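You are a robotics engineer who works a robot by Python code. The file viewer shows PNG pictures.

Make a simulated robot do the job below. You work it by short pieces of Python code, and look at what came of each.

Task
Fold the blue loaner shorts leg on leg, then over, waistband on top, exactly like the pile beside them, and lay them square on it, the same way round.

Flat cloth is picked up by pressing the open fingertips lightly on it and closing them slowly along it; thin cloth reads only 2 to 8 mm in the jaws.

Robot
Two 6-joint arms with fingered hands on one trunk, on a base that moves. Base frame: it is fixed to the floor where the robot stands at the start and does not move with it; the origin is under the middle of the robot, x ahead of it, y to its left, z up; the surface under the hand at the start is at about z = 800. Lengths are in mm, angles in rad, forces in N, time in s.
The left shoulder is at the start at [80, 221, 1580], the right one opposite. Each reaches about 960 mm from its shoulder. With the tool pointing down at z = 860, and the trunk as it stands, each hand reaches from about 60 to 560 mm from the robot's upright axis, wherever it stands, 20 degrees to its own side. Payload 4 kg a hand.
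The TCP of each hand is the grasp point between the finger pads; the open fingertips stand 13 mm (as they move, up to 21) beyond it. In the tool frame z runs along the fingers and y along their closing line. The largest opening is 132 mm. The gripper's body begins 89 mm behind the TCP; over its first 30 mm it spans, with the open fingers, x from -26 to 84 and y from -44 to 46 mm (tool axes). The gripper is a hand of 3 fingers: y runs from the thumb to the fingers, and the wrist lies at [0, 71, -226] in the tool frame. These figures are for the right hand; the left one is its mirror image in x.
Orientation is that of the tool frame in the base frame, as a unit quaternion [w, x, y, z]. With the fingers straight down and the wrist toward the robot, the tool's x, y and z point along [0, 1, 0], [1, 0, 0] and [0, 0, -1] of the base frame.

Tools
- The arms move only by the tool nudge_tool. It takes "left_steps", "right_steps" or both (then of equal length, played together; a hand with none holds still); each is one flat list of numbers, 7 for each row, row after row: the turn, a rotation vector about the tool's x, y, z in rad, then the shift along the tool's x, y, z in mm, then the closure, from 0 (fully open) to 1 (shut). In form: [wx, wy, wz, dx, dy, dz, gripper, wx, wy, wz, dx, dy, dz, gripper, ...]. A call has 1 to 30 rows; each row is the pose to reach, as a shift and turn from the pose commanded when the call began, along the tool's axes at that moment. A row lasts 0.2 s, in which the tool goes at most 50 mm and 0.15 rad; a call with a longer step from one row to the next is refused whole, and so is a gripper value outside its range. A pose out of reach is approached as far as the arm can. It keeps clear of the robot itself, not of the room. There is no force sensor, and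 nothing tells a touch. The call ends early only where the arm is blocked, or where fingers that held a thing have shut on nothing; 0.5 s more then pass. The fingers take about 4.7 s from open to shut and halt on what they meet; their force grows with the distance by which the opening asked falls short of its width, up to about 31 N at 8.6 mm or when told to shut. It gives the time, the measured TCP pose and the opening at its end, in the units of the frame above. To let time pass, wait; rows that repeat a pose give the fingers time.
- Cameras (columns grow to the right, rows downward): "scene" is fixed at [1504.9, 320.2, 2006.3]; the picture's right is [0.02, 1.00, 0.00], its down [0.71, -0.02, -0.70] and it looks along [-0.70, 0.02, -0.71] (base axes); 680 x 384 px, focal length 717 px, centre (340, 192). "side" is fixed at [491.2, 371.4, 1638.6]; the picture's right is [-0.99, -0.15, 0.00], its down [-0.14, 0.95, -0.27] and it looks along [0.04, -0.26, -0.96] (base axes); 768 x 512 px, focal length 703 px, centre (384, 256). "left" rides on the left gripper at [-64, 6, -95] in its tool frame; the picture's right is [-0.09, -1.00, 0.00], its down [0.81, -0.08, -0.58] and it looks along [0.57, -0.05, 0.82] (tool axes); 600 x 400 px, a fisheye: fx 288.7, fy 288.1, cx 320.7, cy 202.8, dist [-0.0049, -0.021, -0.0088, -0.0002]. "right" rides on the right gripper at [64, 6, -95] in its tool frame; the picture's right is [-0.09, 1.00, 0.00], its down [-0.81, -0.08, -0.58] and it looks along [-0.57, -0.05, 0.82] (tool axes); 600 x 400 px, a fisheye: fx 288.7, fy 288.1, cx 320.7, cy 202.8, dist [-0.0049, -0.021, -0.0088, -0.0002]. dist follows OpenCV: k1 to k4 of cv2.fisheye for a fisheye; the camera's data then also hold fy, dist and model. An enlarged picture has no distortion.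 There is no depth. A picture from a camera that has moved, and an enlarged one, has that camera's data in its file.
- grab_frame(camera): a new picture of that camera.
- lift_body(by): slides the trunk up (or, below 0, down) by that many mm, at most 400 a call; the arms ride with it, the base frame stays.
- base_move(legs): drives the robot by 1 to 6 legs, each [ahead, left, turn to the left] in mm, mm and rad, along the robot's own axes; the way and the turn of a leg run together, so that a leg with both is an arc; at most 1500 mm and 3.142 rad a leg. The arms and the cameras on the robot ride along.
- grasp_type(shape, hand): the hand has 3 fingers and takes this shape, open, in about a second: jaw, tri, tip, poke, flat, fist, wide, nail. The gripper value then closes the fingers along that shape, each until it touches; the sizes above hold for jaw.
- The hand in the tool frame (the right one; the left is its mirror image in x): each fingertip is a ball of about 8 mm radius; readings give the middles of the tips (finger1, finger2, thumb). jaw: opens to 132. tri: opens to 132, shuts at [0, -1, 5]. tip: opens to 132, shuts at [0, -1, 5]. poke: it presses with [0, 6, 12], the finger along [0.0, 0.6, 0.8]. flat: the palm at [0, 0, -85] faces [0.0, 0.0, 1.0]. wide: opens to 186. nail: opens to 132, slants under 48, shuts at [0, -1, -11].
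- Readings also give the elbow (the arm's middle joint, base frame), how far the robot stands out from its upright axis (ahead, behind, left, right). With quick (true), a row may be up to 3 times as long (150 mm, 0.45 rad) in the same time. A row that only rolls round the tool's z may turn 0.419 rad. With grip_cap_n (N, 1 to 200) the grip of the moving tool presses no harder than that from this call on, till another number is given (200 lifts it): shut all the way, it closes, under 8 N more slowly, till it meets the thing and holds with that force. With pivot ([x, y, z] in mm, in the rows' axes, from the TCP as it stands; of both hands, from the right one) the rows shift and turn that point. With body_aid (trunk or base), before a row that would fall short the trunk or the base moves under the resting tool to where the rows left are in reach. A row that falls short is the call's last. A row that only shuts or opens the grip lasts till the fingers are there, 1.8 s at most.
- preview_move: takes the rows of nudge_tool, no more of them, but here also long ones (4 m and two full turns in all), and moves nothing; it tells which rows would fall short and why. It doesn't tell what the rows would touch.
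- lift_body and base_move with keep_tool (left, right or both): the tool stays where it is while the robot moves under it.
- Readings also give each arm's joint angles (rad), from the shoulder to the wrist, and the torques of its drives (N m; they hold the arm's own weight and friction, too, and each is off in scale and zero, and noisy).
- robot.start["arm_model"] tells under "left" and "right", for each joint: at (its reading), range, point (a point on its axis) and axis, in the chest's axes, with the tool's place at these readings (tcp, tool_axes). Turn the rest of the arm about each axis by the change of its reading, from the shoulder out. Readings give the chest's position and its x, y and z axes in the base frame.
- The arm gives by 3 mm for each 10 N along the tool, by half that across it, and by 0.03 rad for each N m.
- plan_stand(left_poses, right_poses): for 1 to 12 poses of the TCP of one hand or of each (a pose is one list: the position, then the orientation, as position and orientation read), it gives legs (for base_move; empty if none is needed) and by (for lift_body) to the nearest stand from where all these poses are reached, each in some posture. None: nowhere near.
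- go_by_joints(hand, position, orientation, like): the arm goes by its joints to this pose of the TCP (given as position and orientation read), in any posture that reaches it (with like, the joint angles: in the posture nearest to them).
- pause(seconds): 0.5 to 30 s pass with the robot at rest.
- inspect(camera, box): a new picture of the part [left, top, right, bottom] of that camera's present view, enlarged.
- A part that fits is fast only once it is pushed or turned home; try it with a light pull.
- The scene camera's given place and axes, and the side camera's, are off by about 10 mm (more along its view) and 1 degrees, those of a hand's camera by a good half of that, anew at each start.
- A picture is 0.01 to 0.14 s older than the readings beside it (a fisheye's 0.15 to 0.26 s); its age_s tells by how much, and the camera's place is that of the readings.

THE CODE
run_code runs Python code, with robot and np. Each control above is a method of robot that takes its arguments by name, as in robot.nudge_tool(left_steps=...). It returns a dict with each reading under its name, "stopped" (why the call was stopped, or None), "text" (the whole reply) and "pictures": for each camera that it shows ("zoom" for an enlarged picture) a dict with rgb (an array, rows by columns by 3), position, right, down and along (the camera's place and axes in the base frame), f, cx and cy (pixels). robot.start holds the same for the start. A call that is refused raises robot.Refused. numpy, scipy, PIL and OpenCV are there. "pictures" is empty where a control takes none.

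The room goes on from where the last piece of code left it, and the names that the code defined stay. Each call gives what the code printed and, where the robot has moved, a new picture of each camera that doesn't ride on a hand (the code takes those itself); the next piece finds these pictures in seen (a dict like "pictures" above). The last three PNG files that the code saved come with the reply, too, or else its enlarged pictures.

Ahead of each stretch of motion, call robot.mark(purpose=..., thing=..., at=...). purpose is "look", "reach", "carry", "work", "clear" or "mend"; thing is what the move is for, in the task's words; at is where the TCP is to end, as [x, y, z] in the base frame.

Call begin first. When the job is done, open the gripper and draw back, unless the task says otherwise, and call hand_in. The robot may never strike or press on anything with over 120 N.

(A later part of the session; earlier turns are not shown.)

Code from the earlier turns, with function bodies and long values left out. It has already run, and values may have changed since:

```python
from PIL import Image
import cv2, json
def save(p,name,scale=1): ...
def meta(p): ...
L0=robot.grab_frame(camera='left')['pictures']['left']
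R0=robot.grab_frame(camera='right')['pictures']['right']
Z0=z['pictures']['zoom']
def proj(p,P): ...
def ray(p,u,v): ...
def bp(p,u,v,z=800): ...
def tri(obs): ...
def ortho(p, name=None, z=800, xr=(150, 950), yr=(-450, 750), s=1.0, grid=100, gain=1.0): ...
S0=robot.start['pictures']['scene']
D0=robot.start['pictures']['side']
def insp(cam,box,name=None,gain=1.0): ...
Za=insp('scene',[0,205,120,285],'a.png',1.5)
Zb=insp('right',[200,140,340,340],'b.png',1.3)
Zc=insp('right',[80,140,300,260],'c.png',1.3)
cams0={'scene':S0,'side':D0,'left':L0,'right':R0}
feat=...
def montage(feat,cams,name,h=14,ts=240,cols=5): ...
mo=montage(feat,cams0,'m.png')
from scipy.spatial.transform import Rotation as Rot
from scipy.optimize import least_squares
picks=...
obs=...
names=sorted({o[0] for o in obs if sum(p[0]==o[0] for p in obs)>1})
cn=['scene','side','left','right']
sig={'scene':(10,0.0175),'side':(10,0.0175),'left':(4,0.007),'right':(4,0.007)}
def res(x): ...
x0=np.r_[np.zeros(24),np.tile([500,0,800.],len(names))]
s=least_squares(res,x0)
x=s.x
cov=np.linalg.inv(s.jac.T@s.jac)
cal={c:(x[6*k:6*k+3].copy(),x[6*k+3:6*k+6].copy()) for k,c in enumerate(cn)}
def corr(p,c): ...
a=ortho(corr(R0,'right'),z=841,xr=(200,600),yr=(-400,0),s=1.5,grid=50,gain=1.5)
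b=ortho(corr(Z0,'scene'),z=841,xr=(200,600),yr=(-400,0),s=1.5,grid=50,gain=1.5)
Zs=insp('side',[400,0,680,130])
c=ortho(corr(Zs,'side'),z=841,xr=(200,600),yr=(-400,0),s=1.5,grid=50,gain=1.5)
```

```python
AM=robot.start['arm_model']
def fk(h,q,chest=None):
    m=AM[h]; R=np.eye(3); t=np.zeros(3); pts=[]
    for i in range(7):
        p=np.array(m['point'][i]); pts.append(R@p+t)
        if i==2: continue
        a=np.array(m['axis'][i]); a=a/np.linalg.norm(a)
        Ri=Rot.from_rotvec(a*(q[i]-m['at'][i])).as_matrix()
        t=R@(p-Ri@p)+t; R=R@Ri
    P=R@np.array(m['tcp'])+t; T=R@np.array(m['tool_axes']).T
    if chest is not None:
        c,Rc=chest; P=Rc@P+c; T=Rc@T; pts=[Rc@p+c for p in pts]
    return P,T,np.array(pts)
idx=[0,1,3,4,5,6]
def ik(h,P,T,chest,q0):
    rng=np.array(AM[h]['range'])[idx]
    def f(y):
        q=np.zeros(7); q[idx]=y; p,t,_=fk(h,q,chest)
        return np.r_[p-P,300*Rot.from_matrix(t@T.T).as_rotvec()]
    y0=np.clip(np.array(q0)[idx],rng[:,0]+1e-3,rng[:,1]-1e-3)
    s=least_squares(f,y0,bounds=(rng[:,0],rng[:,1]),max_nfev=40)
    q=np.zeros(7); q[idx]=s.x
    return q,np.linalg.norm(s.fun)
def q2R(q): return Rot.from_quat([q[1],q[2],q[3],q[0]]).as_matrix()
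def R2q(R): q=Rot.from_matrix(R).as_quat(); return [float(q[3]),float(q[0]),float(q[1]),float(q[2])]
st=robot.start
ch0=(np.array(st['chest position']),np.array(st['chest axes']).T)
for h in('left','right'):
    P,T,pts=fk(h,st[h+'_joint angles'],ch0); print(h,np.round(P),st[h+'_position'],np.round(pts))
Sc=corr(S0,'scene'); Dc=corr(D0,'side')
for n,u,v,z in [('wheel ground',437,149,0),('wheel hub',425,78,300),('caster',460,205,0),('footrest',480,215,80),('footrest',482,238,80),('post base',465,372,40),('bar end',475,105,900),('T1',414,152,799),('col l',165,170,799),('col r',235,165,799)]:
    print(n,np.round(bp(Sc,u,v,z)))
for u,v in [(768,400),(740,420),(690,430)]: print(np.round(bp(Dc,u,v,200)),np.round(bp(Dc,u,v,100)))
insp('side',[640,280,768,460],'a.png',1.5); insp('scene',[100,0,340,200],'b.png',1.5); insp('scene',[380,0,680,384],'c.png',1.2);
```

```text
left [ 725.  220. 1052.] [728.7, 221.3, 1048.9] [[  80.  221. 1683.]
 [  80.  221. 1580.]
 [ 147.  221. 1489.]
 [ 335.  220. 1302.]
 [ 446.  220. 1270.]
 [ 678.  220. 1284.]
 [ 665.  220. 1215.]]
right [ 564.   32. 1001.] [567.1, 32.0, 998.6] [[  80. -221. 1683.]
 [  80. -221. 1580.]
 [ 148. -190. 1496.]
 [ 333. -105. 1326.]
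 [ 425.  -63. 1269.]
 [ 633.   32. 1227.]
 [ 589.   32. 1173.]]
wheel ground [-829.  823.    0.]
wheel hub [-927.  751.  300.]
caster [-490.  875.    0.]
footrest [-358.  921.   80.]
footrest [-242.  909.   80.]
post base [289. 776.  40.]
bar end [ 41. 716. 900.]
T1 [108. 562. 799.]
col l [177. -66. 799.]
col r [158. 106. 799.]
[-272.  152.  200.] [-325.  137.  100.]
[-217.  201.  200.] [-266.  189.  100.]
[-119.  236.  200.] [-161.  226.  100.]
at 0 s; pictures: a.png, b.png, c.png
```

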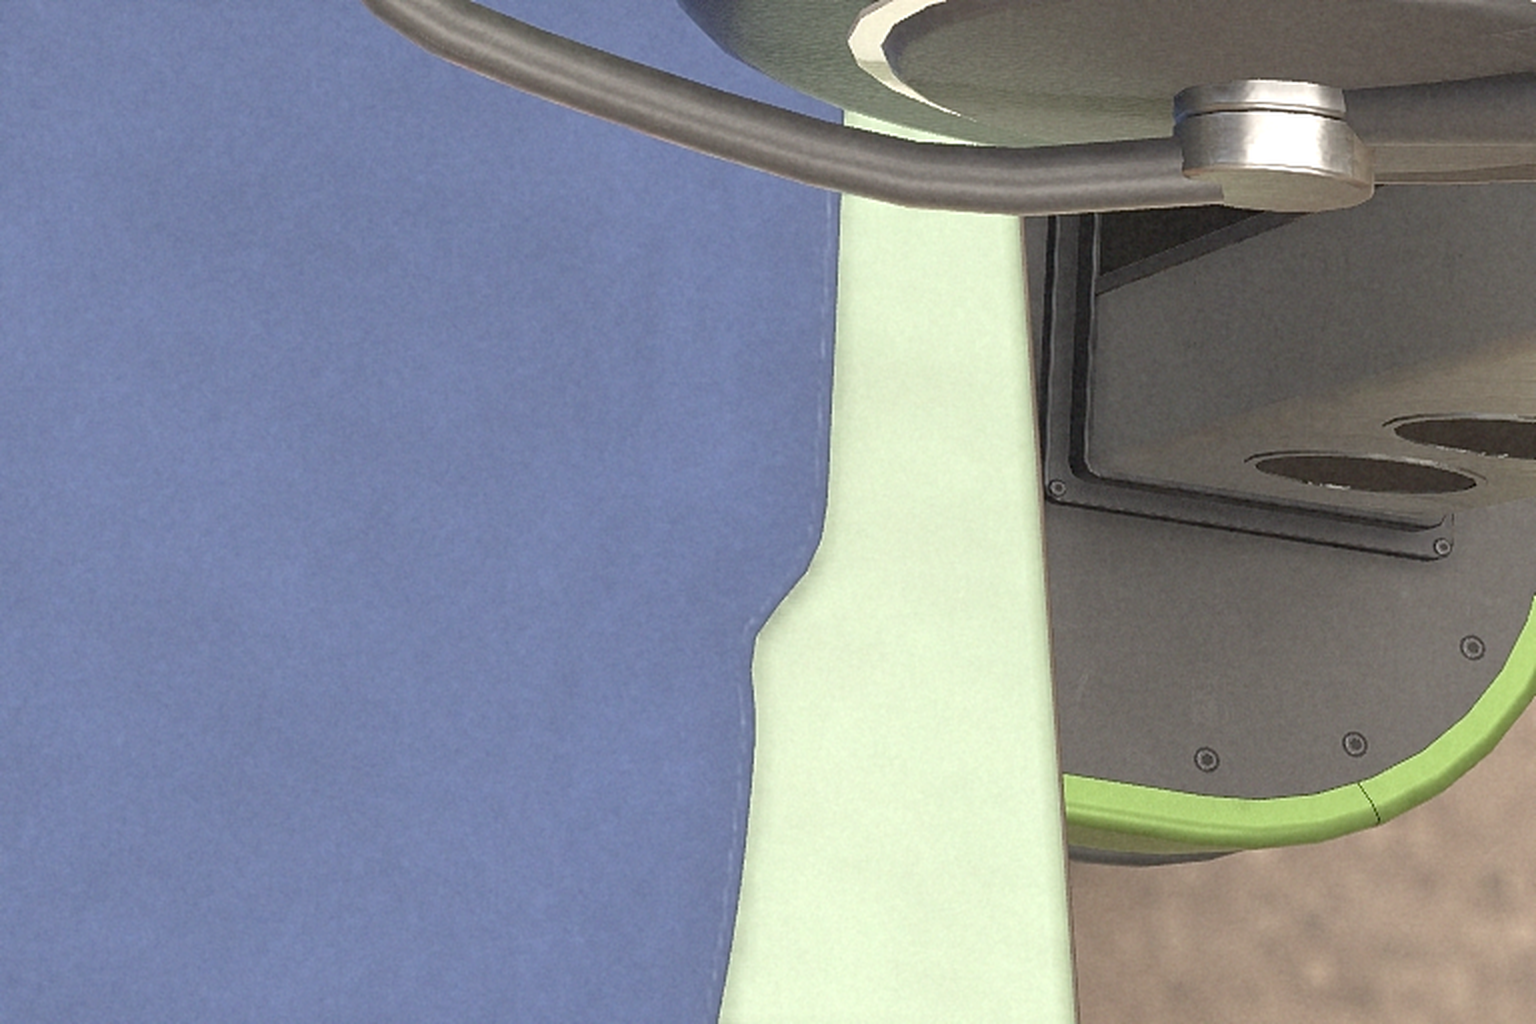

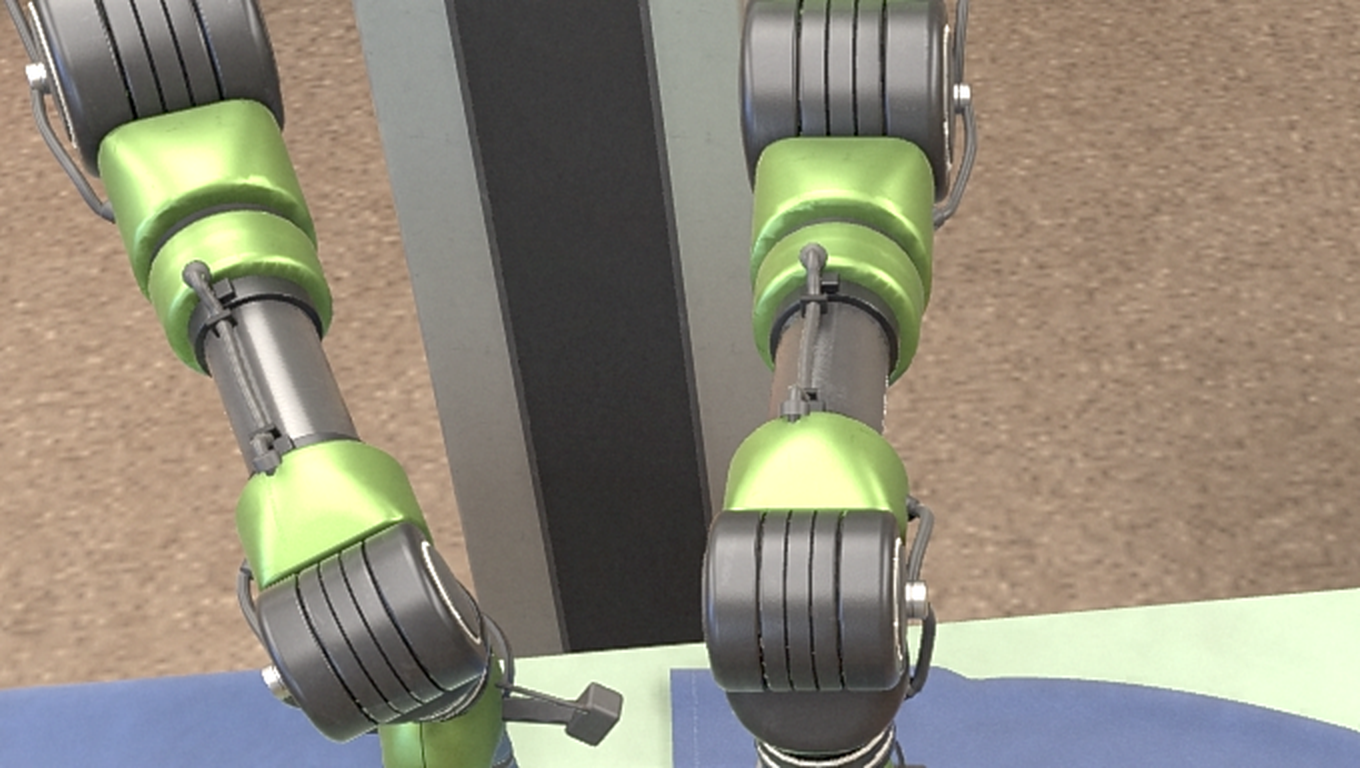

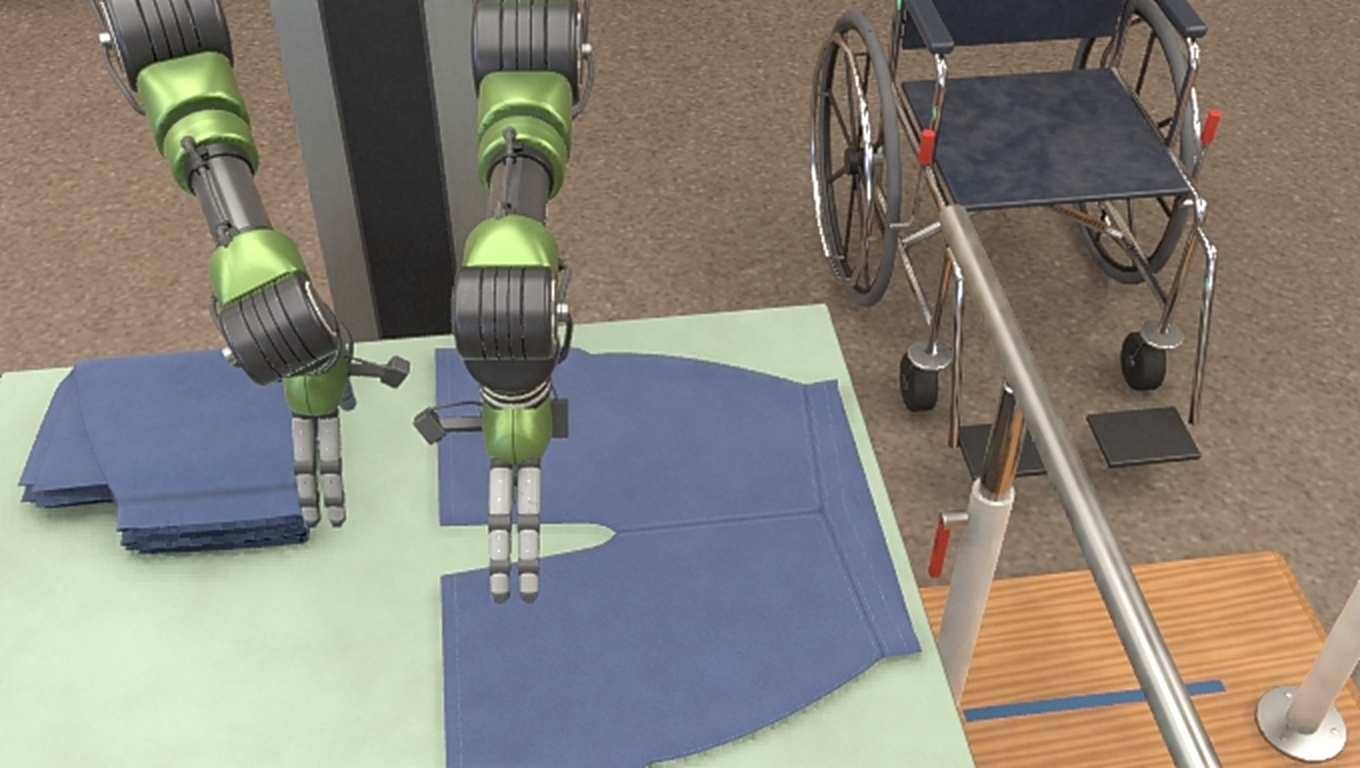

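```python
TH=np.radians(6.8); U=np.array([np.cos(TH),np.sin(TH),0]); V=np.array([-np.sin(TH),np.cos(TH),0]); O=np.array([516.3,104.6,0]); EZ=np.array([0,0,1.])
def W(u,v,z): return O+u*U+v*V+z*EZ
def uv(P): d=np.asarray(P)-O; return np.round([d@U,d@V,P[2]],1)
def TR(yaw,tilt=0,tdir=0):
    # yaw: heading of tool y (deg, from U); tilt: fingers lean toward heading tdir (deg from U)
    a=TH+np.radians(yaw); y=np.array([np.cos(a),np.sin(a),0]); z=-EZ; R=np.c_[np.cross(y,z),y,z]
    b=TH+np.radians(tdir); d=np.array([np.cos(b),np.sin(b),0])
    return Rot.from_rotvec(np.cross(-EZ,d)*np.radians(tilt)).as_matrix()@R
def pose(P,R): return [float(a) for a in P]+R2q(R)
# rail
Lc=corr(L0,'left')
n1=np.cross(ray(Sc,475,105),ray(Sc,602,383)); n2=np.cross(ray(Lc,400/2,620/2),ray(Lc,700/2,775/2))
dd=np.cross(n1,n2); dd/=np.linalg.norm(dd); print('rail dir',dd)
for xx in(100,400,700):
    print(np.round(np.linalg.solve(np.array([n1,n2,[1,0,0]]),[n1@Sc['position'],n2@Lc['position'],xx])))
for nm,lp,rp in [
 ('far H2',[pose(W(180,460,815),TR(190))],[pose(W(295,20,815),TR(170))]),
 ('far H1',[pose(W(180,460,815),TR(0))],[pose(W(295,20,815),TR(0))]),
 ('far H3',[pose(W(180,460,815),TR(90))],[pose(W(295,20,815),TR(-90))]),
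 ('near H2',[pose(W(-180,460,815),TR(190))],[pose(W(-295,20,815),TR(170))]),
 ('both H2',[pose(W(180,460,815),TR(190)),pose(W(-180,460,815),TR(190))],[pose(W(295,20,815),TR(170)),pose(W(-295,20,815),TR(170))]),
 ('both H1',[pose(W(180,460,815),TR(0)),pose(W(-180,460,815),TR(0))],[pose(W(295,20,815),TR(0)),pose(W(-295,20,815),TR(0))]),
 ]:
    try:
        r=robot.plan_stand(left_poses=lp,right_poses=rp); print(nm,r['text'])
    except Exception as e: print(nm,'ERR',e)
```

```text
rail dir [-0.99342492 -0.11197486 -0.02384448]
[100. 741. 865.]
[400. 775. 872.]
[700. 809. 879.]
far H2 legs: [[150.0, 150.0, 0.0]]
by: -400.0
far H1 legs: None
by: None
far H3 legs: [[150.0, 150.0, 0.0], [0.0, 0.0, 0.524]]
by: -300.0
near H2 legs: []
by: -100.0
both H2 legs: [[75.0, 150.0, 0.0]]
by: -300.0
both H1 legs: None
by: None
at 0 s; pictures: scene, side
```

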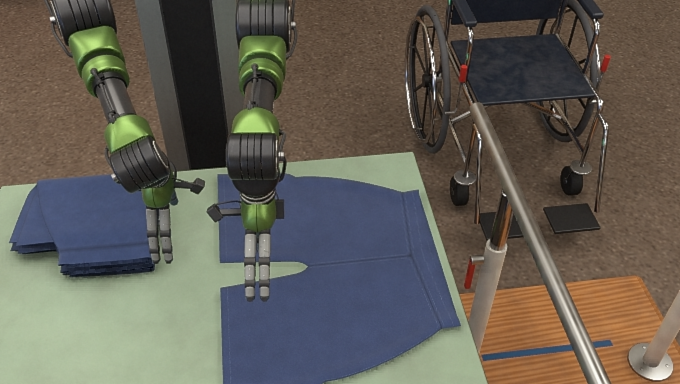

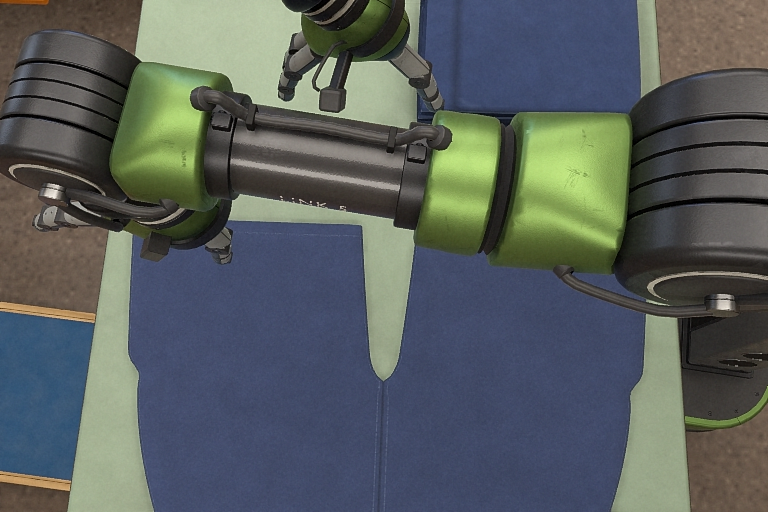

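```python
insp('right',[60,60,160,130],'a.png',1.4); insp('scene',[380,240,480,345],'b.png',1.4); insp('right',[280,0,420,40],'c.png',1.4);
```

```text
at 0 s; pictures: a.png, b.png, c.png
```

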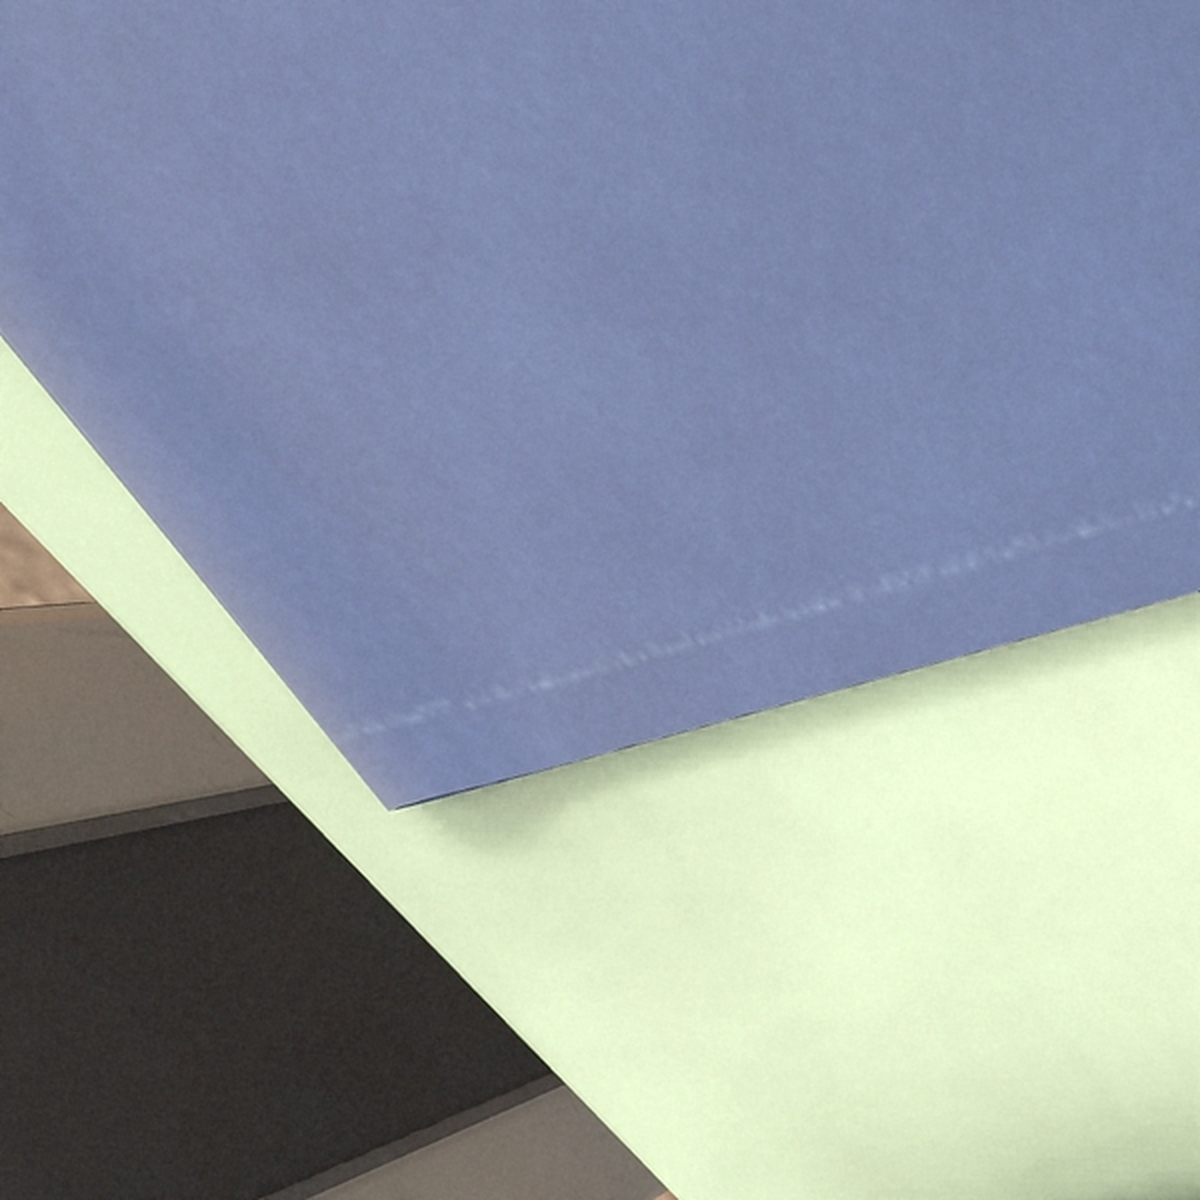

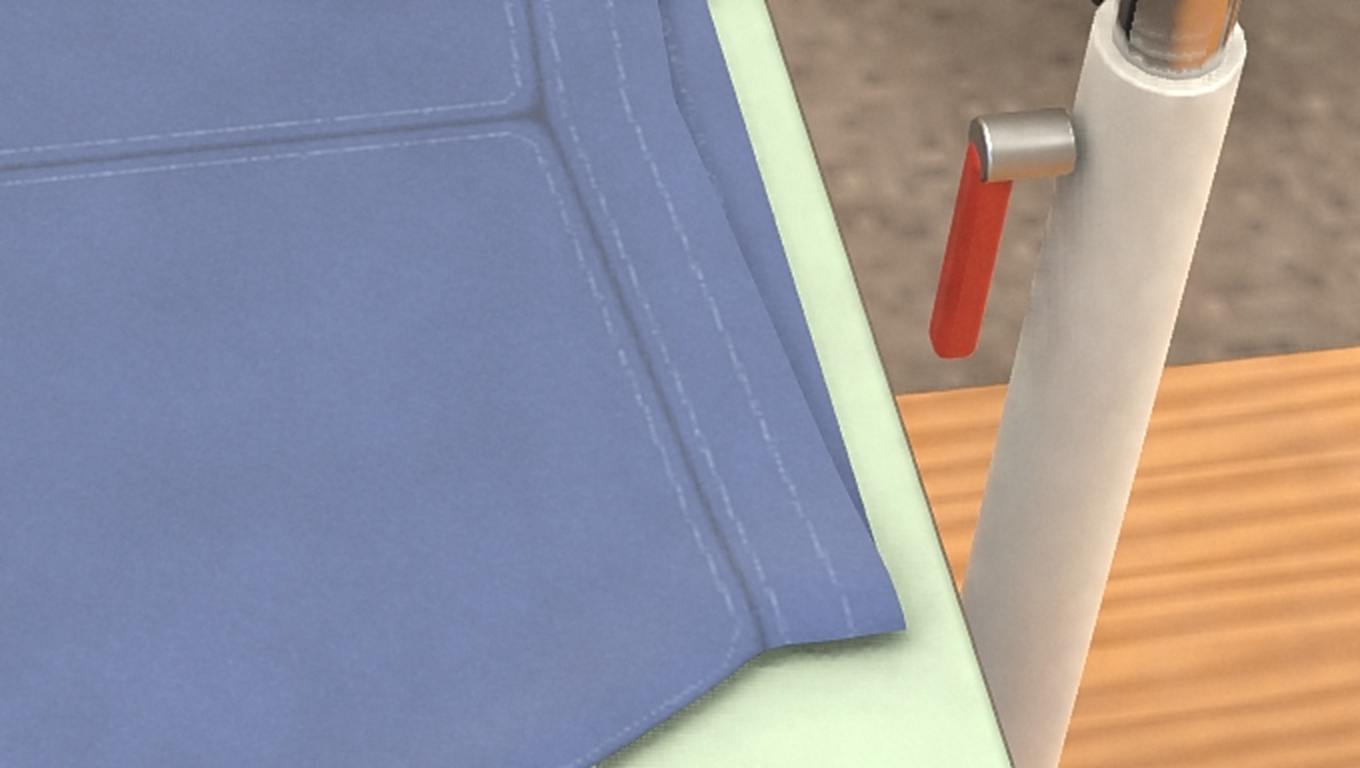

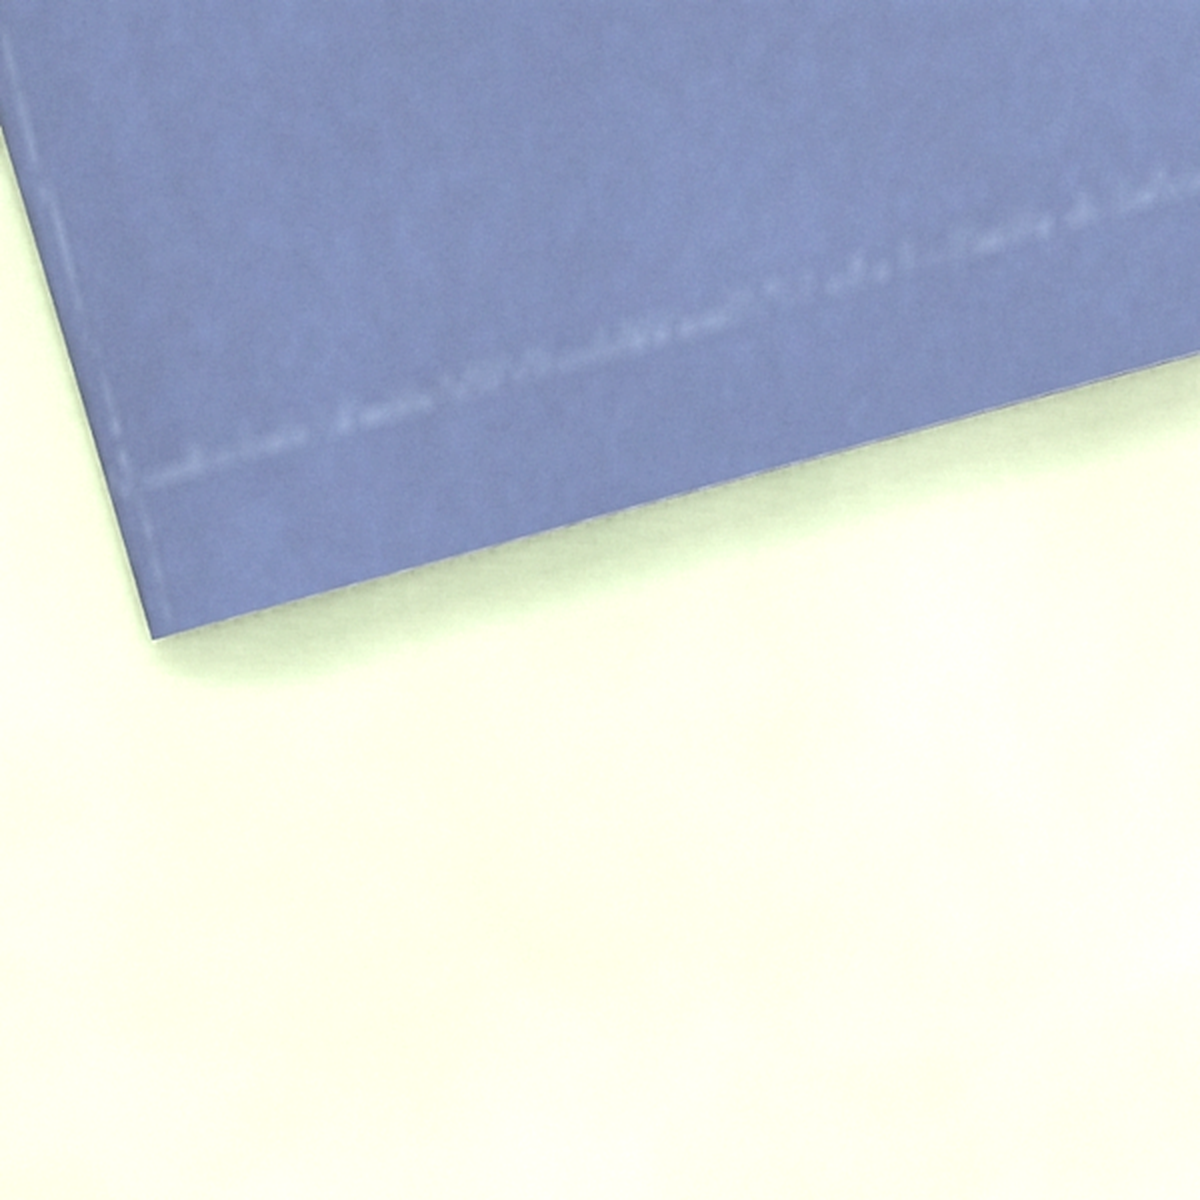

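```python
def orthoUV(p,name=None,z=803,ur=(-380,380),vr=(-120,540),s=1.5,grid=50,gain=1.3):
    us=np.arange(ur[1],ur[0],-1/s); vs=np.arange(vr[1],vr[0],-1/s)
    Vv,Uu=np.meshgrid(vs,us); P=O+Uu[...,None]*U+Vv[...,None]*V+z*EZ
    m=proj(p,P).astype(np.float32)
    im=cv2.remap(np.ascontiguousarray(p['rgb']),m[...,0],m[...,1],cv2.INTER_CUBIC)
    im=np.clip(im*gain,0,255).astype(np.uint8); ov=im.copy()
    gu=range(int(np.ceil(ur[0]/grid))*grid,ur[1],grid); gv=range(int(np.ceil(vr[0]/grid))*grid,vr[1],grid)
    for a in gu: r=int(round((ur[1]-a)*s)); cv2.line(ov,(0,r),(im.shape[1],r),(255,255,0),1)
    for a in gv: c=int(round((vr[1]-a)*s)); cv2.line(ov,(c,0),(c,im.shape[0]),(255,255,0),1)
    im=cv2.addWeighted(im,0.78,ov,0.22,0)
    for a in gu: cv2.putText(im,str(a),(2,int((ur[1]-a)*s)-2),0,0.45,(255,40,40),1)
    for a in gv: cv2.putText(im,str(a),(int((vr[1]-a)*s)+2,12),0,0.45,(255,40,40),1)
    if name: Image.fromarray(im).save(name)
    return im
a=orthoUV(Sc,s=1.2); b=orthoUV(Dc,s=1.2); Image.fromarray(np.hstack([a,b])).save('o1.png')
def chest(bx,by,hd,dz):
    Rz=Rot.from_euler('z',hd).as_matrix(); return (np.array([bx,by,0])+Rz@np.array([5.7,0,1579.5+dz]),Rz)
def track(h,seq,q0,n=8,verbose=True):
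    q=np.array(q0,float)
    for k in range(1,len(seq)):
        worst=0; ez=1e9
        for t in np.linspace(0,1,n+1)[1:]:
            a=np.array(seq[k-1][1:],float)*(1-t)+np.array(seq[k][1:],float)*t
            ch=chest(a[6],a[7],np.radians(a[8]),a[9]); q,e=ik(h,W(*a[:3]),TR(*a[3:6]),ch,q); worst=max(worst,e)
            pts=fk(h,q,ch)[2]; ez=min(ez,pts[3][2])
        if verbose: print(h[0],seq[k][0].ljust(8),'err %.1f'%worst,np.round(q[idx],2),'elb',np.round(pts[3]),'min %.0f'%ez,'wr',np.round(pts[5]))
    return q
print(uv(st['left_position']),uv(st['right_position']))
B0=(0,0,0,0); B1=(75,150,7,0); B2=(75,150,7,-300); B3=(-175,120,7,-300)
sR=[('s',42,-78,999,-7,0,0,*B0),('turn',60,-100,990,180,10,0,*B0),('base',170,45,990,180,10,0,*B1),('lift',170,45,990,180,10,0,*B2),('pinch',285,35,818,180,0,0,*B2),('up',140,35,1000,180,25,0,*B2),('back',-110,35,1000,180,25,0,*B3),('rel',-270,35,830,180,50,0,*B3)]
sL=[('s',225,91,1049,-7,29,0,*B0),('turn',120,300,1000,180,10,0,*B0),('base',150,450,1000,180,10,0,*B1),('lift',150,450,1000,180,10,0,*B2),('pinch',170,455,818,180,0,0,*B2),('up',110,455,900,180,25,0,*B2),('back',-140,455,900,180,25,0,*B3),('rel',-150,455,830,180,50,0,*B3)]
track('right',sR,st['right_joint angles']); track('left',sL,st['left_joint angles']);
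```

```text
[ 224.7   90.7 1048.9] [ 41.8 -78.1 998.6]
r turn     err 0.0 [-0.51  0.2   1.42 -0.4  -0.83 -2.6 ] elb [ 179. -167. 1220.] min 1220 wr [ 480.   -0. 1200.]
r base     err 0.0 [-0.39  0.17  1.46 -0.4  -0.84 -2.61] elb [ 271.  -11. 1217.] min 1217 wr [ 572.  157. 1200.]
r lift     err 0.0 [-0.39  0.45  1.99 -0.29 -1.62 -2.9 ] elb [356.  36. 960.] min 960 wr [ 572.  157. 1200.]
r pinch    err 0.0 [-0.27  0.61  1.21 -0.19 -1.15 -2.85] elb [410.  34. 995.] min 960 wr [ 725.  165. 1044.]
r up       err 0.0 [-0.44  0.25  2.23 -0.41 -1.41 -2.87] elb [292.   9. 926.] min 926 wr [ 493.  137. 1175.]
r back     err 0.0 [-0.44  0.25  2.23 -0.41 -1.41 -2.87] elb [ 43. -20. 927.] min 926 wr [ 245.  108. 1175.]
r rel      err 0.0 [-0.95 -0.5   2.15 -1.51 -0.95 -1.66] elb [-138. -220.  933.] min 903 wr [ 27.  82. 921.]
l turn     err 0.0 [ 0.42  0.18  1.47  0.31 -0.83  2.73] elb [ 178.  263. 1219.] min 1219 wr [ 492.  404. 1210.]
l base     err 0.0 [ 0.32  0.09  1.59  0.33 -0.86  2.71] elb [ 193.  409. 1210.] min 1210 wr [ 504.  556. 1210.]
l lift     err 0.0 [ 0.32  0.42  2.1   0.25 -1.67  2.95] elb [297. 458. 953.] min 953 wr [ 504.  556. 1210.]
l pinch    err 0.0 [ 0.29  0.3   1.71  0.19 -1.34  2.87] elb [263. 437. 933.] min 933 wr [ 561.  568. 1043.]
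l up       err 0.0 [ 0.42 -0.01  2.21  0.43 -1.14  2.76] elb [157. 395. 905.] min 905 wr [ 413.  551. 1074.]
l back     err 0.0 [ 0.42 -0.01  2.2   0.42 -1.14  2.76] elb [-91. 366. 905.] min 905 wr [ 165.  521. 1074.]
l rel      err 0.0 [ 0.53 -0.29  2.    1.33 -0.55  1.85] elb [-178.  305.  910.] min 903 wr [ 97. 513. 921.]
at 0 s; pictures: o1.png
```

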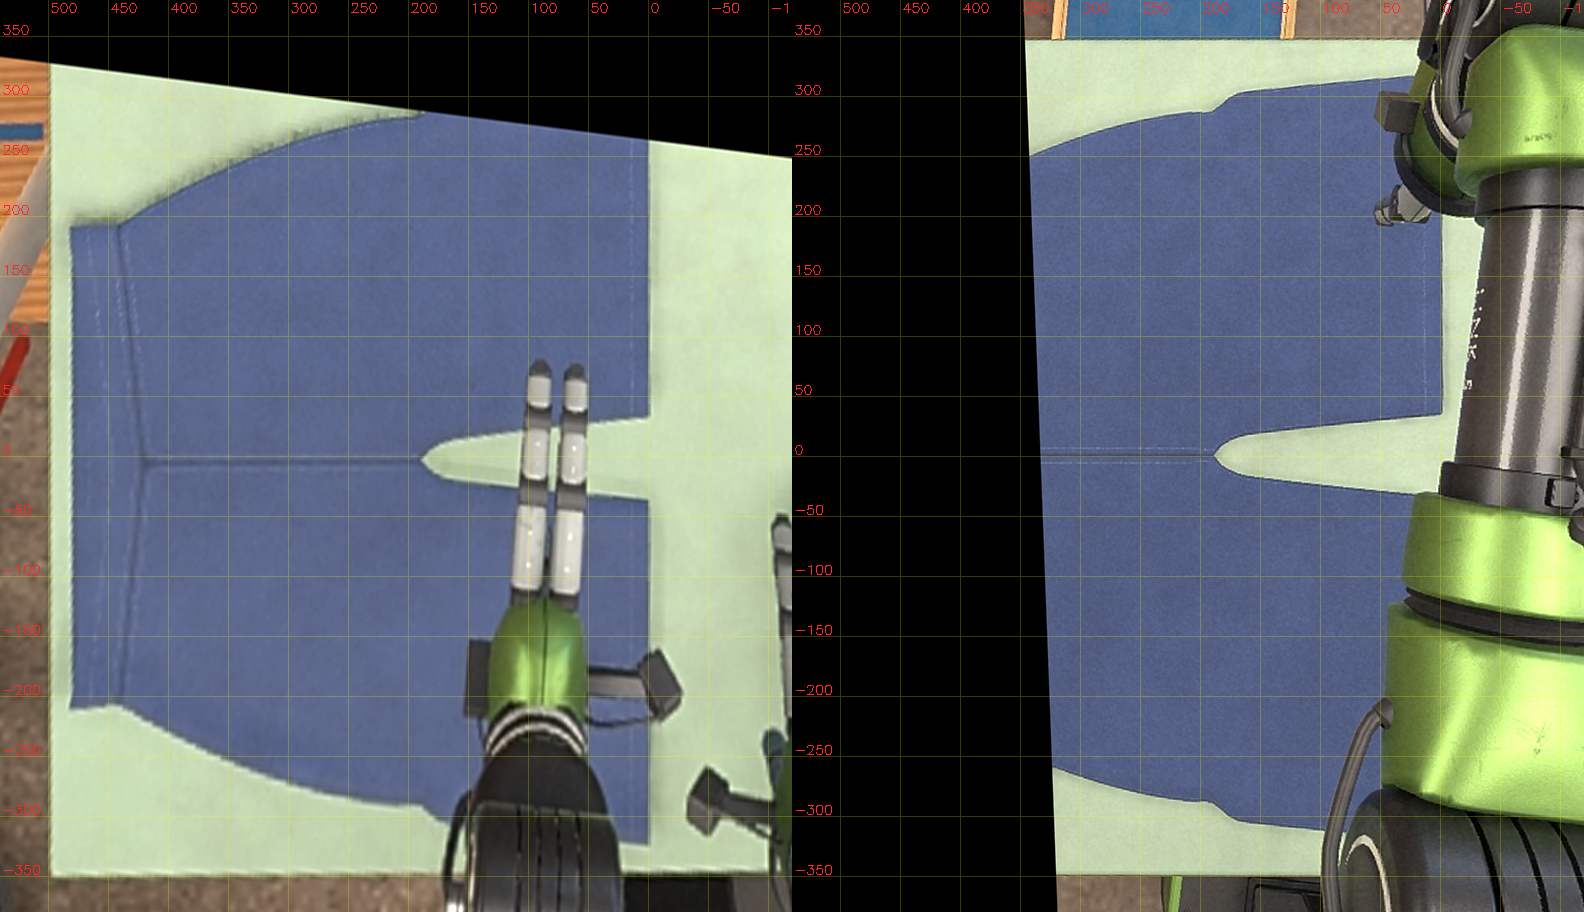

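```python
for B1,dz in[((75,150,7),-300),((100,150,7),-250),((100,140,10),-250)]:
    B0=(0,0,0,0); B2=(*B1,dz); B3=(B1[0]-260,B1[1]-31,B1[2],dz); B1=(*B1,0)
    print(B2)
    sR=[('s',42,-78,999,-7,0,0,*B0),('turn',100,-120,980,-84,20,0,*B0),('base',210,20,980,-84,20,0,*B1),('lift',210,20,980,-84,20,0,*B2),('pinch',304,35,818,-84,0,0,*B2),('up',150,55,1030,-90,35,0,*B2),('back',-110,55,1030,-90,35,0,*B3),('rel',-300,55,835,-90,65,0,*B3)]
    sL=[('s',225,91,1049,-7,29,0,*B0),('turn',60,300,980,105,20,0,*B0),('base',150,450,980,105,20,0,*B1),('lift',150,450,980,105,20,0,*B2),('pinch',192,443,818,105,0,0,*B2),('up',130,425,920,90,35,0,*B2),('back',-130,425,920,90,35,0,*B3),('rel',-190,425,835,80,65,0,*B3)]
    track('right',sR,st['right_joint angles']); track('left',sL,st['left_joint angles']);
```

```text
(75, 150, 7, -300)
r turn     err 0.0 [-0.28  0.36  1.18  0.68 -1.24  1.38] elb [ 241. -176. 1242.] min 1242 wr [ 568.  -81. 1195.]
r base     err 0.0 [-0.15  0.32  1.23  0.68 -1.27  1.38] elb [ 332.  -19. 1237.] min 1237 wr [ 661.   71. 1195.]
r lift     err 0.0 [-0.15  0.55  1.81  0.69 -1.89  1.87] elb [402.  -0. 980.] min 980 wr [ 661.   71. 1195.]
r pinch    err 0.0 [-0.13  0.96  0.57  0.7  -1.52  1.57] elb [ 500.   22. 1096.] min 984 wr [ 830.  106. 1044.]
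r up       err 0.0 [-0.28  0.38  2.2   0.53 -1.78  1.96] elb [342.   7. 945.] min 945 wr [ 539.   91. 1215.]
r back     err 0.0 [-0.28  0.38  2.2   0.53 -1.78  1.96] elb [ 83. -23. 946.] min 945 wr [ 280.   61. 1215.]
r rel      err 0.0 [-0.78 -0.63  2.24 -0.1  -0.37  1.97] elb [-195. -241.  954.] min 903 wr [ 17.  29. 930.]
l turn     err 0.0 [ 0.6   0.14  1.45  0.84 -1.51  1.2 ] elb [ 156.  272. 1215.] min 1215 wr [ 439.  466. 1186.]
l base     err 0.0 [ 0.45  0.2   1.37  0.84 -1.48  1.21] elb [ 223.  439. 1221.] min 1215 wr [ 510.  626. 1186.]
l lift     err 0.0 [ 0.45  0.45  1.95  0.96 -2.01  1.86] elb [293. 485. 959.] min 959 wr [ 510.  626. 1186.]
l pinch    err 0.0 [ 0.35  0.53  1.34  0.73 -1.86  1.7 ] elb [327. 479. 977.] min 958 wr [ 628.  633. 1043.]
l up       err 0.0 [ 0.46  0.18  2.07  0.95 -1.89  1.37] elb [217. 437. 919.] min 919 wr [ 458.  597. 1105.]
l back     err 0.0 [ 0.46  0.19  2.06  0.95 -1.89  1.37] elb [-42. 406. 919.] min 919 wr [ 200.  566. 1105.]
l rel      err 0.0 [ 0.66 -0.25  2.03  1.11 -1.55  0.41] elb [-171.  307.  907.] min 903 wr [ 71. 550. 941.]
(100, 150, 7, -250)
r turn     err 0.0 [-0.28  0.36  1.18  0.68 -1.24  1.38] elb [ 241. -176. 1242.] min 1242 wr [ 568.  -81. 1195.]
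r base     err 0.0 [-0.16  0.25  1.34  0.67 -1.28  1.41] elb [ 332.  -24. 1226.] min 1226 wr [ 661.   71. 1195.]
r lift     err 0.0 [-0.16  0.42  1.85  0.67 -1.82  1.83] elb [ 387.   -8. 1003.] min 1003 wr [ 661.   71. 1195.]
r pinch    err 0.0 [-0.14  0.85  0.62  0.7  -1.48  1.54] elb [ 504.   19. 1112.] min 1007 wr [ 830.  106. 1044.]
r up       err 0.0 [-0.31  0.22  2.24  0.5  -1.67  1.92] elb [316. -10. 973.] min 973 wr [ 539.   91. 1215.]
r back     err 0.0 [-0.31  0.22  2.23  0.5  -1.67  1.91] elb [ 58. -41. 973.] min 973 wr [ 280.   61. 1215.]
r rel      err 0.0 [-0.93 -0.65  2.1  -0.67 -0.28  2.58] elb [-150. -261. 1007.] min 953 wr [ 17.  29. 930.]
l turn     err 0.0 [ 0.6   0.14  1.45  0.84 -1.51  1.2 ] elb [ 156.  272. 1215.] min 1215 wr [ 439.  466. 1186.]
l base     err 0.0 [ 0.49  0.14  1.45  0.84 -1.51  1.2 ] elb [ 229.  430. 1215.] min 1215 wr [ 510.  626. 1186.]
l lift     err 0.0 [ 0.48  0.32  1.98  0.94 -1.96  1.75] elb [280. 466. 986.] min 986 wr [ 510.  626. 1186.]
l pinch    err 0.0 [ 0.37  0.45  1.33  0.72 -1.8   1.62] elb [ 327.  471. 1009.] min 987 wr [ 628.  633. 1043.]
l up       err 0.0 [ 0.5   0.07  2.05  0.93 -1.84  1.24] elb [205. 415. 959.] min 959 wr [ 458.  597. 1105.]
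l back     err 0.0 [ 0.5   0.07  2.04  0.93 -1.84  1.24] elb [-53. 385. 959.] min 959 wr [ 200.  566. 1105.]
l rel      err 0.0 [ 0.73 -0.3   1.92  1.13 -1.54  0.24] elb [-155.  291.  960.] min 953 wr [ 71. 550. 941.]
(100, 140, 10, -250)
r turn     err 0.0 [-0.28  0.36  1.18  0.68 -1.24  1.38] elb [ 241. -176. 1242.] min 1242 wr [ 568.  -81. 1195.]
r base     err 0.0 [-0.12  0.22  1.37  0.67 -1.28  1.43] elb [ 333.  -29. 1223.] min 1223 wr [ 661.   71. 1195.]
r lift     err 0.0 [-0.12  0.4   1.89  0.66 -1.83  1.84] elb [390. -12. 999.] min 999 wr [ 661.   71. 1195.]
r pinch    err 0.0 [-0.1   0.8   0.73  0.7  -1.51  1.58] elb [ 502.   15. 1096.] min 1003 wr [ 830.  106. 1044.]
r up       err 0.0 [-0.28  0.2   2.26  0.48 -1.67  1.93] elb [320. -15. 971.] min 971 wr [ 539.   91. 1215.]
r back     err 0.0 [-0.28  0.21  2.26  0.49 -1.67  1.93] elb [ 62. -45. 971.] min 971 wr [ 280.   61. 1215.]
r rel      err 0.0 [-0.96 -0.65  2.1  -0.86 -0.33  2.78] elb [-125. -274. 1008.] min 953 wr [ 17.  29. 930.]
l turn     err 0.0 [ 0.6   0.14  1.45  0.84 -1.51  1.2 ] elb [ 156.  272. 1215.] min 1215 wr [ 439.  466. 1186.]
l base     err 0.0 [ 0.43  0.18  1.4   0.84 -1.5   1.19] elb [ 229.  431. 1219.] min 1215 wr [ 510.  626. 1186.]
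l lift     err 0.0 [ 0.43  0.35  1.93  0.93 -1.95  1.74] elb [277. 464. 991.] min 991 wr [ 510.  626. 1186.]
l pinch    err 0.0 [ 0.32  0.49  1.26  0.71 -1.79  1.6 ] elb [ 326.  470. 1018.] min 992 wr [ 628.  633. 1043.]
l up       err 0.0 [ 0.45  0.1   2.01  0.93 -1.83  1.23] elb [204. 415. 961.] min 961 wr [ 458.  597. 1105.]
l back     err 0.0 [ 0.44  0.11  2.    0.93 -1.83  1.23] elb [-55. 385. 962.] min 961 wr [ 200.  566. 1105.]
l rel      err 0.0 [ 0.66 -0.26  1.89  1.13 -1.53  0.26] elb [-159.  294.  958.] min 953 wr [ 71. 550. 941.]
at 0 s; pictures: none, as the robot has not moved
```

```python
from scipy.spatial.transform import Slerp
last=dict(st); cmd={}; grip={'left':0.,'right':0.}; HH=('left','right')
def sync(r=None):
    r=r or last
    for h in HH: cmd[h]=(np.array(r[h+'_position'],float),q2R(r[h+'_orientation']))
sync()
def show(r=None,tq=False):
    r=r or last
    print('t',r['time'],'stopped',r['stopped'],'base',r['robot x, y, heading'],'chest z',r['chest position'][2])
    for h in HH:
        P=np.array(r[h+'_position']); R=q2R(r[h+'_orientation'])
        print(' ',h[0],'uv',uv(P),'err',np.round(P-cmd[h][0],1),'rot',np.round(Rot.from_matrix(R@cmd[h][1].T).as_rotvec(),3),'w',r[h+'_gripper_width'],'q',np.round(np.array(r[h+'_joint angles'])[idx],2))
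        print('    tips',r[h+'_fingertips'],'tip z',[round(float((P+R@np.array(t))[2]),1) for t in r[h+'_fingertips']], ('tq',r[h+'_joint torques']) if tq else '')
def rows(h,tr):
    P0,R0_=cmd[h]; out=[]
    for P,R,g in tr:
        out+=list(Rot.from_matrix(R0_.T@R).as_rotvec())+list(R0_.T@(np.asarray(P)-P0))+[float(np.clip(g,0,1))]
    return [float(a) for a in out]
def play(left=None,right=None,preview=False,**kw):
    global last
    tr={h:t for h,t in(('left',left),('right',right)) if t}
    n=len(next(iter(tr.values())))
    if preview:
        k=max(1,int(np.ceil(n/30))); sel=list(range(n-1,-1,-k))[::-1]
        return robot.preview_move(**{h+'_steps':rows(h,[t[i] for i in sel]) for h,t in tr.items()})['text']
    nc=int(np.ceil(n/30)); sz=int(np.ceil(n/nc))
    for i in range(0,n,sz):
        r=robot.nudge_tool(**{h+'_steps':rows(h,t[i:i+sz]) for h,t in tr.items()},**kw); last=r
        for h,t in tr.items():
            P,R,g=t[i:i+sz][-1]; cmd[h]=(np.array(P,float),R); grip[h]=g
        if r['stopped']: print('STOPPED',r['text']); break
    return r
def ease(n,a=0.25):
    t=(np.arange(n)+0.5)/n; v=np.minimum(1,np.minimum(t,1-t)/a) if a else np.ones(n); return np.cumsum(v)/v.sum()
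def seg(h,P,R,g=None,n=10,via=None,a=0.25):
    P0,R0_=cmd[h]; g0=grip[h]; g=g0 if g is None else g
    sl=Slerp([0,1],Rot.from_matrix([R0_,R])); out=[]
    for k,s in enumerate(np.clip(ease(n,a),0,1)):
        Q=P0*(1-s)+P*s if via is None else (1-s)**2*P0+2*s*(1-s)*via+s*s*P
        out.append((Q,sl(s).as_matrix(),g0+(g-g0)*(k+1)/n))
    return out
def G(w): return 1-w/132.
shots=[]
def snap(h,name=None,scale=2):
    p=robot.grab_frame(camera=h)['pictures'][h]; p=dict(p); p['tool']=(np.array(last[h+'_position']),q2R(last[h+'_orientation'])); p['cam']=h; shots.append(p)
    if name: save(p,name,scale)
    return p
tl=seg('left',W(50,310,960),TR(105,25,0),G(75),n=18); trr=seg('right',W(110,-125,960),TR(-84,20,0),G(75),n=18)
print(play(tl,trr,preview=True))
```

```text
every row is in reach
left fingertips at the last pose, as now bent (base frame): [[514.0, 491.0, 954.0], [494.0, 482.0, 944.0], [555.0, 348.0, 966.0]]
right fingertips at the last pose, as now bent (base frame): [[667.0, -77.0, 963.0], [645.0, -82.0, 955.0], [624.0, 66.0, 955.0]]
at 0 s; pictures: scene, side
```

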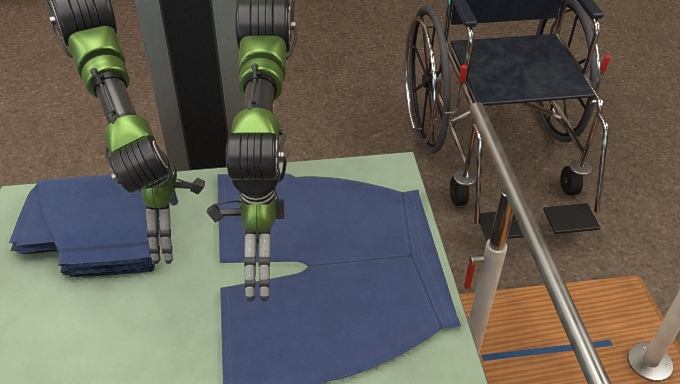

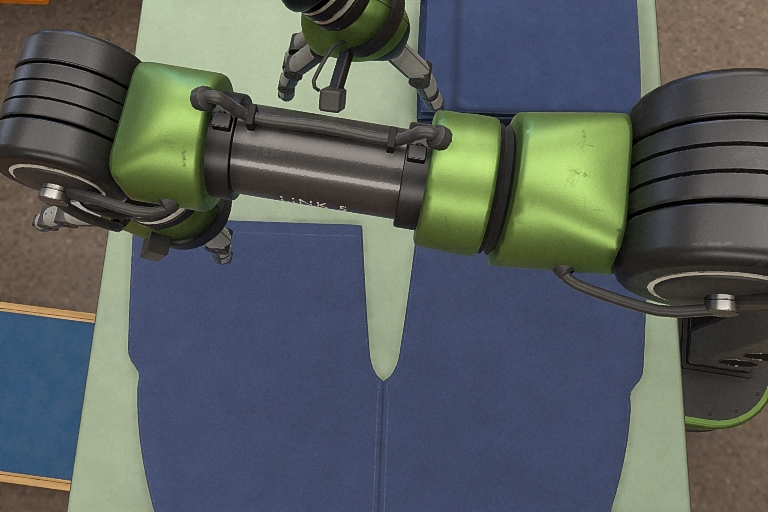

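```python
Rb=Rot.from_euler('z',TH).as_matrix(); tb=np.array([100,150,0.])
def pre(P,R): return Rb.T@(P-tb),Rb.T@R
for h,p in(('left',L0),('right',R0)):
    p['tool']=(np.array(st[h+'_position']),q2R(st[h+'_orientation'])); p['cam']=h; shots.append(p)
tl=seg('left',*pre(W(165,443,950),TR(105,22,0)),G(75),n=18); trr=seg('right',*pre(W(225,25,950),TR(-84,18,0)),G(75),n=18)
print(tl[-1][0],trr[-1][0]); t=play(tl,trr,preview=True); print(t)
if t.startswith('every'):
    robot.mark(purpose='reach',thing='far leg of the blue loaner shorts',at=[float(a) for a in W(304,35,818)])
    play(tl,trr); show(); snap('left','L.png'); snap('right','R.png')
```

```text
[572.99600086 348.62779393 950.        ] [632.99600086 -69.37220607 950.        ]
every row is in reach
left fingertips at the last pose, as now bent (base frame): [[566.0, 423.0, 944.0], [545.0, 416.0, 935.0], [591.0, 275.0, 955.0]]
right fingertips at the last pose, as now bent (base frame): [[651.0, -143.0, 953.0], [629.0, -145.0, 945.0], [625.0, 4.0, 945.0]]
t 4.9 stopped None base [-0.0, 1.1, -0.002] chest z 1579.5
  l uv [ 83.8 235.4 951.2] err [-1.4 -0.3  1.2] rot [ 0.005 -0.001 -0.003] w 74.6 q [ 0.46  0.15  1.36  0.86 -1.41  1.12]
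    tips [[-11.9, 45.0, 5.7], [11.7, 45.2, 5.7], [0.0, -46.6, 4.1]] tip z [946.1, 937.5, 951.7] 
  r uv [  93.4 -186.9  951.4] err [-1.8 -0.5  1.4] rot [ 0.002 -0.001  0.003] w 73.6 q [-0.16  0.32  1.17  0.7  -1.23  1.35]
    tips [[12.1, 45.2, 5.6], [-12.2, 44.8, 5.3], [0.1, -46.3, 3.7]] tip z [951.2, 944.0, 946.5]
at 5 s; pictures: scene, side, L.png, R.png
```

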